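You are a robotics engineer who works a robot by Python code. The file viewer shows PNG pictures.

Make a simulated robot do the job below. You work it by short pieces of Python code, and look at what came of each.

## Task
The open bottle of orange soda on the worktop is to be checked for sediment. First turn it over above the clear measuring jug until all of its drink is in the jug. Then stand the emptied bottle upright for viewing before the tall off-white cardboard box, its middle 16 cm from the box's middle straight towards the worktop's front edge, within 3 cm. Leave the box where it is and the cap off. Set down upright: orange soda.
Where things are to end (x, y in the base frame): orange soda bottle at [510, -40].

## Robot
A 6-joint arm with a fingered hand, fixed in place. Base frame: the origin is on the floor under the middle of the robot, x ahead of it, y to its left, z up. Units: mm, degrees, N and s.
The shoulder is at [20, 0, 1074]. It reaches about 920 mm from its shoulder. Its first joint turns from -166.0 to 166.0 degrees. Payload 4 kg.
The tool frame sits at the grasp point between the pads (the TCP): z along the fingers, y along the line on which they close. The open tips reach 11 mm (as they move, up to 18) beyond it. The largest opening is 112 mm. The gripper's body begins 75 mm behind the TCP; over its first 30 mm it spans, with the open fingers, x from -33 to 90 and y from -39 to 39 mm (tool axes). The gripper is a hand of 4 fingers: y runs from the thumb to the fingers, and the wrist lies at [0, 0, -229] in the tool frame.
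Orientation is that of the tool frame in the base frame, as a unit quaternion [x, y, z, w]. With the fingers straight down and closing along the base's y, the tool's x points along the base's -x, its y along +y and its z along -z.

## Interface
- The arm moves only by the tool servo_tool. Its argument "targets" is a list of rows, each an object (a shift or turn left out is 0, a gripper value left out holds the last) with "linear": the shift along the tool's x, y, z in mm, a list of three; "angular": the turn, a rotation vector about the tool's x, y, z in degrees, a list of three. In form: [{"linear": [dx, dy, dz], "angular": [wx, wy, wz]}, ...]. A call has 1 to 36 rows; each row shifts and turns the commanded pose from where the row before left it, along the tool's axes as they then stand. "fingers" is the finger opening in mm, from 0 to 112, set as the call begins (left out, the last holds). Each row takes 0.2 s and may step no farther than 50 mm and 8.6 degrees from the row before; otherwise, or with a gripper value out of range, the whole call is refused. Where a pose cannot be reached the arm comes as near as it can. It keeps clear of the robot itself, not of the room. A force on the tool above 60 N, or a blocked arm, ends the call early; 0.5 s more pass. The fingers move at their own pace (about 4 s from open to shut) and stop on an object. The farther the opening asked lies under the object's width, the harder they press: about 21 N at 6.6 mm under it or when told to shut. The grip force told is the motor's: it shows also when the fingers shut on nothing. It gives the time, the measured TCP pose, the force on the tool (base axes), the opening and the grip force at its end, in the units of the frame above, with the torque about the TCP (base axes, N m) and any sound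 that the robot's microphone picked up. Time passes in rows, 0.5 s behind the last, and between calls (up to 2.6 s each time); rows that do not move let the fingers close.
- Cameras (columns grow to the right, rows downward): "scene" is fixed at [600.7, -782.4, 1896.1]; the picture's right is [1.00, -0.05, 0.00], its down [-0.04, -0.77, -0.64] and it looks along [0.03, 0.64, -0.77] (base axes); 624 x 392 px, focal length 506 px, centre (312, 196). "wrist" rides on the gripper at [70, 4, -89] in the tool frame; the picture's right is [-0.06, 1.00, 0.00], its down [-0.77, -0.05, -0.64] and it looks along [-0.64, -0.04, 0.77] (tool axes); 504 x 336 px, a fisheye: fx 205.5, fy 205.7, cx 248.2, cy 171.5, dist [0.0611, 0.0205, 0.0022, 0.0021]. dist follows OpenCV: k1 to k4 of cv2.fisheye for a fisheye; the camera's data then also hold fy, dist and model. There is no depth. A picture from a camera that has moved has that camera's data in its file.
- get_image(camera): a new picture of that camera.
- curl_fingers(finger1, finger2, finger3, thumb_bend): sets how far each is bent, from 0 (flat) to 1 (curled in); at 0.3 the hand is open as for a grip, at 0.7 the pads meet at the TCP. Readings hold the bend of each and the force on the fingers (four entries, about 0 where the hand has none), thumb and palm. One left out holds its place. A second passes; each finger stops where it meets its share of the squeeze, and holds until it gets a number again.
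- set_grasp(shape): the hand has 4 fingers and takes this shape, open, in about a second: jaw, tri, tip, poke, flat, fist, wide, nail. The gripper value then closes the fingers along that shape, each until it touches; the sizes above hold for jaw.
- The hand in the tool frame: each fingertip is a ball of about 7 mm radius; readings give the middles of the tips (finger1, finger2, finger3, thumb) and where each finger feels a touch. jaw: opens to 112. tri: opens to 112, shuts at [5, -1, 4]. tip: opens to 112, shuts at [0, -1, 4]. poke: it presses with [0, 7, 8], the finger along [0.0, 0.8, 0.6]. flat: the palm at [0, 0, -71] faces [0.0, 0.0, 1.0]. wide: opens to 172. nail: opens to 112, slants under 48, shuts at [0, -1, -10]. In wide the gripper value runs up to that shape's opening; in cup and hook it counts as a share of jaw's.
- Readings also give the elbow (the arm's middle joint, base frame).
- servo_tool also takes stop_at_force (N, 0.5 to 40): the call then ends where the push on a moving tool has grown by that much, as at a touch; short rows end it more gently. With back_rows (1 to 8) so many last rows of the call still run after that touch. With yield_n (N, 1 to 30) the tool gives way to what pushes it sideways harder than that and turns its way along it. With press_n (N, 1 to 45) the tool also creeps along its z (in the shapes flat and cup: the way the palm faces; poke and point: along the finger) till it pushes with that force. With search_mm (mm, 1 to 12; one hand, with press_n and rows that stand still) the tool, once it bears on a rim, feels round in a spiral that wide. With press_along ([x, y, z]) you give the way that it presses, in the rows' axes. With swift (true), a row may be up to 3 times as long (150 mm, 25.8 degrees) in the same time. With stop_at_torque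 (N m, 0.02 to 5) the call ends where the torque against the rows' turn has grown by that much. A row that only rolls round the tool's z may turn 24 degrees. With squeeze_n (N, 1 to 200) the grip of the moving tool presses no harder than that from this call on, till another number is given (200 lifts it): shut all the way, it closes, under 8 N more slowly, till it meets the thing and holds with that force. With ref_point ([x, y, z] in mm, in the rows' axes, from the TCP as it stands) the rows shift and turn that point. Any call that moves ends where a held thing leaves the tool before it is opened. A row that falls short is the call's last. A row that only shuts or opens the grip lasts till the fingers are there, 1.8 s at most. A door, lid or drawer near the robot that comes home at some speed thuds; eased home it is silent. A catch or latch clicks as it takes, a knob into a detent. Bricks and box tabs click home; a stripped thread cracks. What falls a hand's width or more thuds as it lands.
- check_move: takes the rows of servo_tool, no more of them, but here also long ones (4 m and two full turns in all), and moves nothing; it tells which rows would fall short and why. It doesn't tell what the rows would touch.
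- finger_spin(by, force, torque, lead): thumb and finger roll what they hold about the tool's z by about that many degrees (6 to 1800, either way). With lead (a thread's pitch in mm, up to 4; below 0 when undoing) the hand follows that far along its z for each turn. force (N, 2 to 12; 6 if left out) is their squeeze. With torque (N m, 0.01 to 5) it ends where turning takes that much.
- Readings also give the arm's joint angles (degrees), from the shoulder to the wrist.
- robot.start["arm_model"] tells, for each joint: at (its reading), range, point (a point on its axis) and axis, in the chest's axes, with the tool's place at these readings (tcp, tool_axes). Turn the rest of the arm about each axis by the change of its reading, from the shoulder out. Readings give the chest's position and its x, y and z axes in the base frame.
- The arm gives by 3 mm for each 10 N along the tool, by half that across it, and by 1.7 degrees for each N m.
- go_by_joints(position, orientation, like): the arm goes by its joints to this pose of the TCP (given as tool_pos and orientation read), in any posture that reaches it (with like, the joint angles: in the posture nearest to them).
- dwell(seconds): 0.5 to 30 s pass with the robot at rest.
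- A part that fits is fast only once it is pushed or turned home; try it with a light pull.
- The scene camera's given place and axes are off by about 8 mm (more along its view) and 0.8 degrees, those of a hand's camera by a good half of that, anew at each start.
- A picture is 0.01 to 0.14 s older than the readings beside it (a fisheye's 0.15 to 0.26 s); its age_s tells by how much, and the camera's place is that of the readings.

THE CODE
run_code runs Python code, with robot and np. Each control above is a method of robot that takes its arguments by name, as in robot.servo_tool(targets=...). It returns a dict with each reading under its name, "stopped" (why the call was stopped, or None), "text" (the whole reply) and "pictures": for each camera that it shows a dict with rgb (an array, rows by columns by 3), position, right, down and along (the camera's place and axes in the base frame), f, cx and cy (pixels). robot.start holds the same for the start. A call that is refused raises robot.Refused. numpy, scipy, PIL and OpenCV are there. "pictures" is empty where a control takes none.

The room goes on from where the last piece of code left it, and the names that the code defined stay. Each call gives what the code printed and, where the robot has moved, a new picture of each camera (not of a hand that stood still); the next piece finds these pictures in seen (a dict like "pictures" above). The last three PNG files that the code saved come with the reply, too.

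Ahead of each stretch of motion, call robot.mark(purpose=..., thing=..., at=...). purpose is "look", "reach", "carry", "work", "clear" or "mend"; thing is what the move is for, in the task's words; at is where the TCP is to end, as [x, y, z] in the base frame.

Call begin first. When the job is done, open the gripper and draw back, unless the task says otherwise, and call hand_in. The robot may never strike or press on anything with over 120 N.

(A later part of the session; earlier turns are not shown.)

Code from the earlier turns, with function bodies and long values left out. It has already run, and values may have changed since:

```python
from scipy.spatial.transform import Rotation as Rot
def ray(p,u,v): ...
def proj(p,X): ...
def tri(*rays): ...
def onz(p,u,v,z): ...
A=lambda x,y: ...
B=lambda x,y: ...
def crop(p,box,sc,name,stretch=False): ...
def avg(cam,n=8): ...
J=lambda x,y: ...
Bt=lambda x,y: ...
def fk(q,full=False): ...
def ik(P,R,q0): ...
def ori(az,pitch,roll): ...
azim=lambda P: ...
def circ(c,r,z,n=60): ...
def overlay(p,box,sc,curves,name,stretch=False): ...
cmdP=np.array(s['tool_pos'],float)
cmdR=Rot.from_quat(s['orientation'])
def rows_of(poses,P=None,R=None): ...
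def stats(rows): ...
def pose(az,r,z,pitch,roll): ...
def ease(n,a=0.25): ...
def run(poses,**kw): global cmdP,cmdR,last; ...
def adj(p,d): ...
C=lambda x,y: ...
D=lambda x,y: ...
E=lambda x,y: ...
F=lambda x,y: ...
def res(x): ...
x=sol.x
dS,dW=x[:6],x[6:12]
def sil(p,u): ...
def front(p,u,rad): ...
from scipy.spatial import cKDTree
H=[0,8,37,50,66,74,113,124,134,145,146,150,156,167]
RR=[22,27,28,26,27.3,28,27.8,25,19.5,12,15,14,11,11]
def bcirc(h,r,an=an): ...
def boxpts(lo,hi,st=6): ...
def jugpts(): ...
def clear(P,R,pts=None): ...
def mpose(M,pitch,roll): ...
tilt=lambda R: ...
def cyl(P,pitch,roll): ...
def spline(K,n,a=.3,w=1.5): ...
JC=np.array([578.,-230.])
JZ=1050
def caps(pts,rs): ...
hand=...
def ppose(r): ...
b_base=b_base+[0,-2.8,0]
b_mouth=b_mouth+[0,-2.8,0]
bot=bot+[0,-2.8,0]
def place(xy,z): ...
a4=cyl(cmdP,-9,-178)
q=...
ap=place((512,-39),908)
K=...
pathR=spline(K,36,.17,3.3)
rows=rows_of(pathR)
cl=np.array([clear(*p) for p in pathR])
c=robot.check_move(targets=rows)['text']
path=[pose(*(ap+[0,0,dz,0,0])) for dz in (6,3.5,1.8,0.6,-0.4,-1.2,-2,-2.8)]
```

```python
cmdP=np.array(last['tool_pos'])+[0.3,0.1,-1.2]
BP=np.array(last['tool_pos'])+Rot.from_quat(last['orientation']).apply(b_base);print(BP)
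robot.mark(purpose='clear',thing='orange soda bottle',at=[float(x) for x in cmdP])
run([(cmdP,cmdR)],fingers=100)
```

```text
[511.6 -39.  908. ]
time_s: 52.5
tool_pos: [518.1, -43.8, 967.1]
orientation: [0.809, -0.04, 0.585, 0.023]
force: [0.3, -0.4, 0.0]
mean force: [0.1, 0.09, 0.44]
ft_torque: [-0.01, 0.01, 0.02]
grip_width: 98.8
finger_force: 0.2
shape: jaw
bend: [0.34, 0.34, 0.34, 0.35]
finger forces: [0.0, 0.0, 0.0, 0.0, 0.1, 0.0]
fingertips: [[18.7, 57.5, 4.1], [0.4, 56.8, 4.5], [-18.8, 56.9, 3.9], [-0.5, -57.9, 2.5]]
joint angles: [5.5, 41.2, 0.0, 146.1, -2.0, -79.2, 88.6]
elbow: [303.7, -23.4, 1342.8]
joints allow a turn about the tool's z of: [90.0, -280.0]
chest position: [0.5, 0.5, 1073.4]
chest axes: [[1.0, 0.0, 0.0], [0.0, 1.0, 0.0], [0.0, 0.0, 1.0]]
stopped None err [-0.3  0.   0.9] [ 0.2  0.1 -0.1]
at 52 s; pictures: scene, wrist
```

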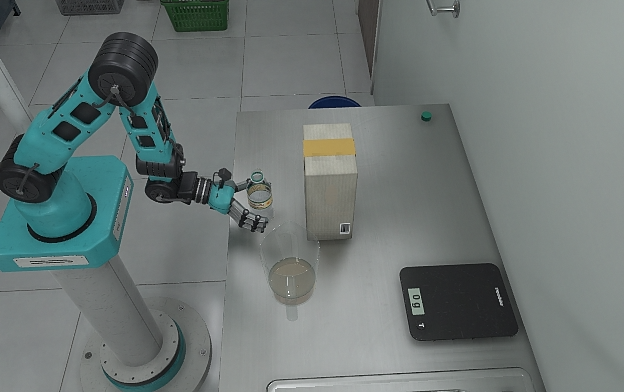

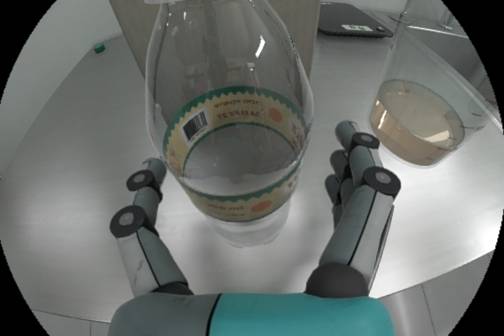

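```python
bw=np.vstack([circ(BP,np.interp(h,H,RR),908+h,40) for h in np.linspace(0,167,50)]);tw=cKDTree(bw)
ho=np.vstack([caps([(0,-58,3),(0,-59,-15),(0,-53,-38),(0,-32,-78)],[8,11,12,13])]+[caps([(x,57,4),(x,58,-14),(x,52,-38),(x,30,-78)],[8,10,11,12]) for x in(-19,0,19)]+[boxpts((-48,-40,-160),(35,40,-71)),boxpts((50,-16,-125),(92,22,-75))])
a5=cyl(cmdP,18.2,0.4)
K=np.array([a5,[a5[0],500,1010,19.5,0],[a5[0],491,1060,23,0],[a5[0],470,1115,29,0],[a5[0],435,1170,36,0]])
path=spline(K,14,.35);q=np.array(last['joint angles']);ok=True
for p in [(cmdP,cmdR)]+path:
    q,e=ik(*p,q);db=tw.query(p[1].apply(ho)+p[0])[0].min();print(p[0],round(db,1),np.array(clear(*p,ho)),q[3]);ok&=db>9 and q[3]<146.9
c=robot.check_move(targets=rows_of(path))['text'];print(c,ok)
if ok and c.startswith('every'):
    robot.mark(purpose='clear',thing='orange soda bottle',at=[float(x) for x in path[-1][0]])
    run(path)
```

```text
[518.4 -43.8 966.2] 16.0 [76.9  0.  80.7 30.5] 146.1264957091941
[518.4 -43.8 969.6] 15.8 [76.6  0.  80.7 34. ] 146.189280931431
[518.5 -43.8 979.4] 15.6 [74.6  0.  80.6 43.9] 146.32609200370285
[518.6 -43.8 994.5] 15.7 [67.1  0.  80.6 59.2] 146.34427279965513
[ 518.5  -43.8 1013.3] 16.1 [61.9  0.  80.7 78.1] 146.0772680341686
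[ 515.8  -43.6 1034. ] 20.0 [62.6  0.  83.4 98.8] 145.75749190131114
[ 511.   -43.1 1054.5] 27.8 [ 68.6   0.   88.3 119.5] 145.2412665319735
[ 505.4  -42.7 1074.5] 34.8 [ 78.3   0.   93.8 139.6] 144.2870562206952
[ 498.1  -42.  1094.2] 39.4 [ 90.7   0.  101.2 159.5] 143.01205719128788
[ 489.6  -41.3 1113.2] 51.1 [105.6   0.  109.8 178.6] 141.45210544128355
[ 480.2  -40.4 1131.3] 63.9 [120.8   0.  119.2 197. ] 139.73412069290282
[ 470.3  -39.6 1147.2] 78.3 [135.7   0.  129.4 213.2] 138.0656676961423
[ 461.8  -38.8 1159.6] 91.0 [148.4   0.  139.1 225.7] 136.6629524746747
[ 455.9  -38.3 1167.4] 99.7 [156.8   0.  146.1 233.6] 135.72674342197357
[ 453.8  -38.1 1170. ] 102.7 [159.8   0.  148.7 236.3] 135.3978606114021
every row is in reach
fingertips at the last pose, as now bent (base frame): [[463.0, -96.0, 1184.0], [451.0, -95.0, 1168.0], [440.0, -94.0, 1153.0], [461.0, 20.0, 1169.0]] True
time_s: 55.7
tool_pos: [454.7, -39.1, 1169.1]
orientation: [0.89, -0.039, 0.453, 0.019]
force: [-0.7, 0.0, 0.8]
ft_torque: [-0.01, 0.01, 0.01]
grip_width: 99.0
finger_force: 0.0
shape: jaw
bend: [0.34, 0.34, 0.34, 0.34]
finger forces: [0.1, 0.0, 0.0, 0.1, 0.1, 0.0]
fingertips: [[18.7, 57.5, 4.1], [0.4, 56.8, 4.5], [-18.8, 56.9, 3.9], [0.1, -58.4, 3.2]]
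joint angles: [5.0, -6.7, 0.0, 135.5, 0.0, -2.8, 90.0]
elbow: [12.8, 3.2, 1462.4]
joints allow a turn about the tool's z of: [80.0, -260.0]
chest position: [0.5, 0.5, 1073.4]
chest axes: [[1.0, 0.0, 0.0], [0.0, 1.0, 0.0], [0.0, 0.0, 1.0]]
stopped None err [ 0.9 -1.  -0.9] [0.1 0.  0.1]
at 56 s; pictures: scene, wrist
```

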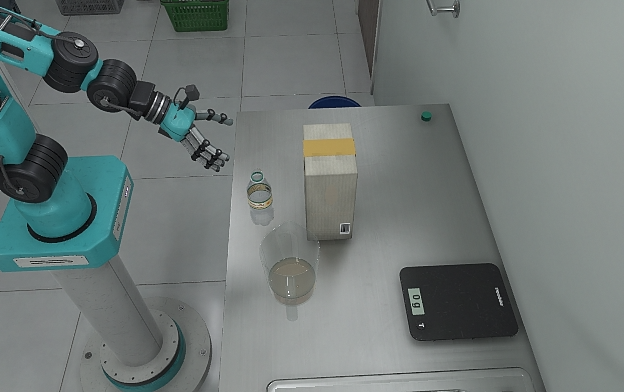

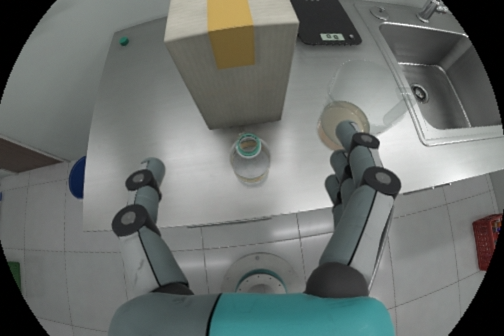

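```python
S8=adj(avg('scene',5),dS);W8=adj(avg('wrist',5),dW)
X,e=tri(ray(S8,257.3,177.3),ray(W8,248.3,145.3));print('neck ring',X,e,'box middle',(x[17]+x[18])/2,(x[19]+x[20])/2)
crop(S8,(215,100,385,345),5,'a.png');crop(W8,(170,40,430,220),5,'b.png')
```

```text
neck ring [ 510.9  -40.2 1058.7] [0.5, 0.5] box middle 666.9021017692338 -37.69555447621259
at 56 s; pictures: a.png, b.png
```

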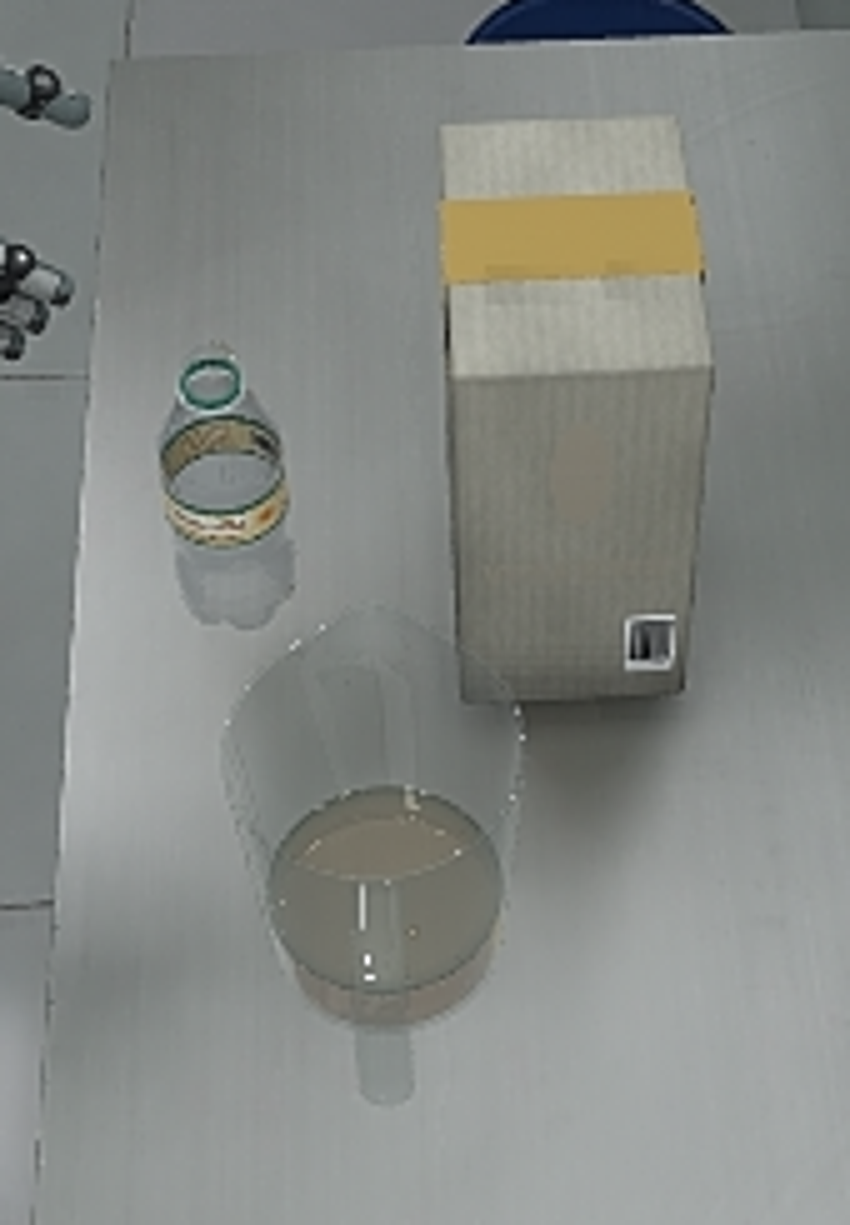

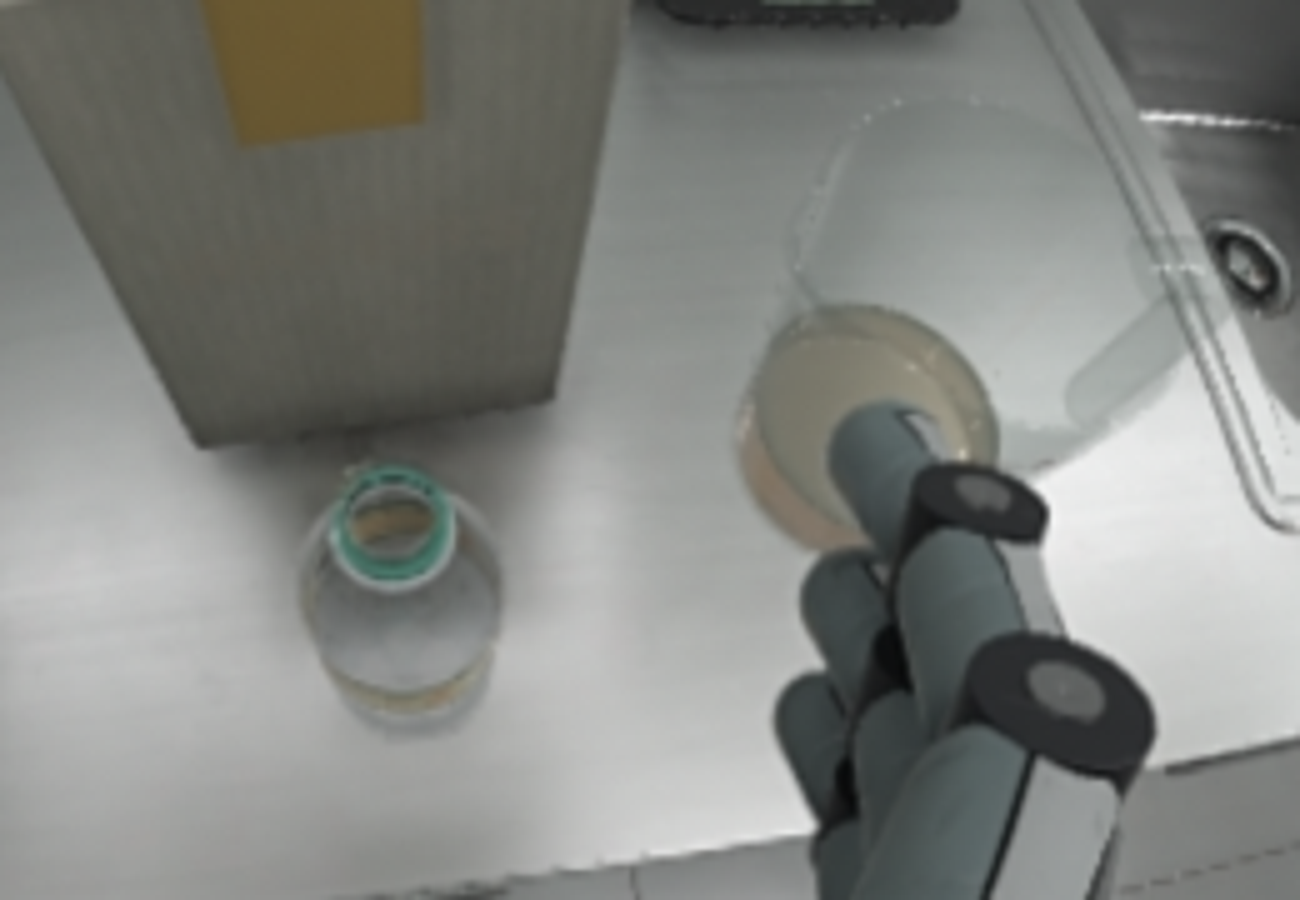

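Request:
hand_in()

```text
Handed in.
```

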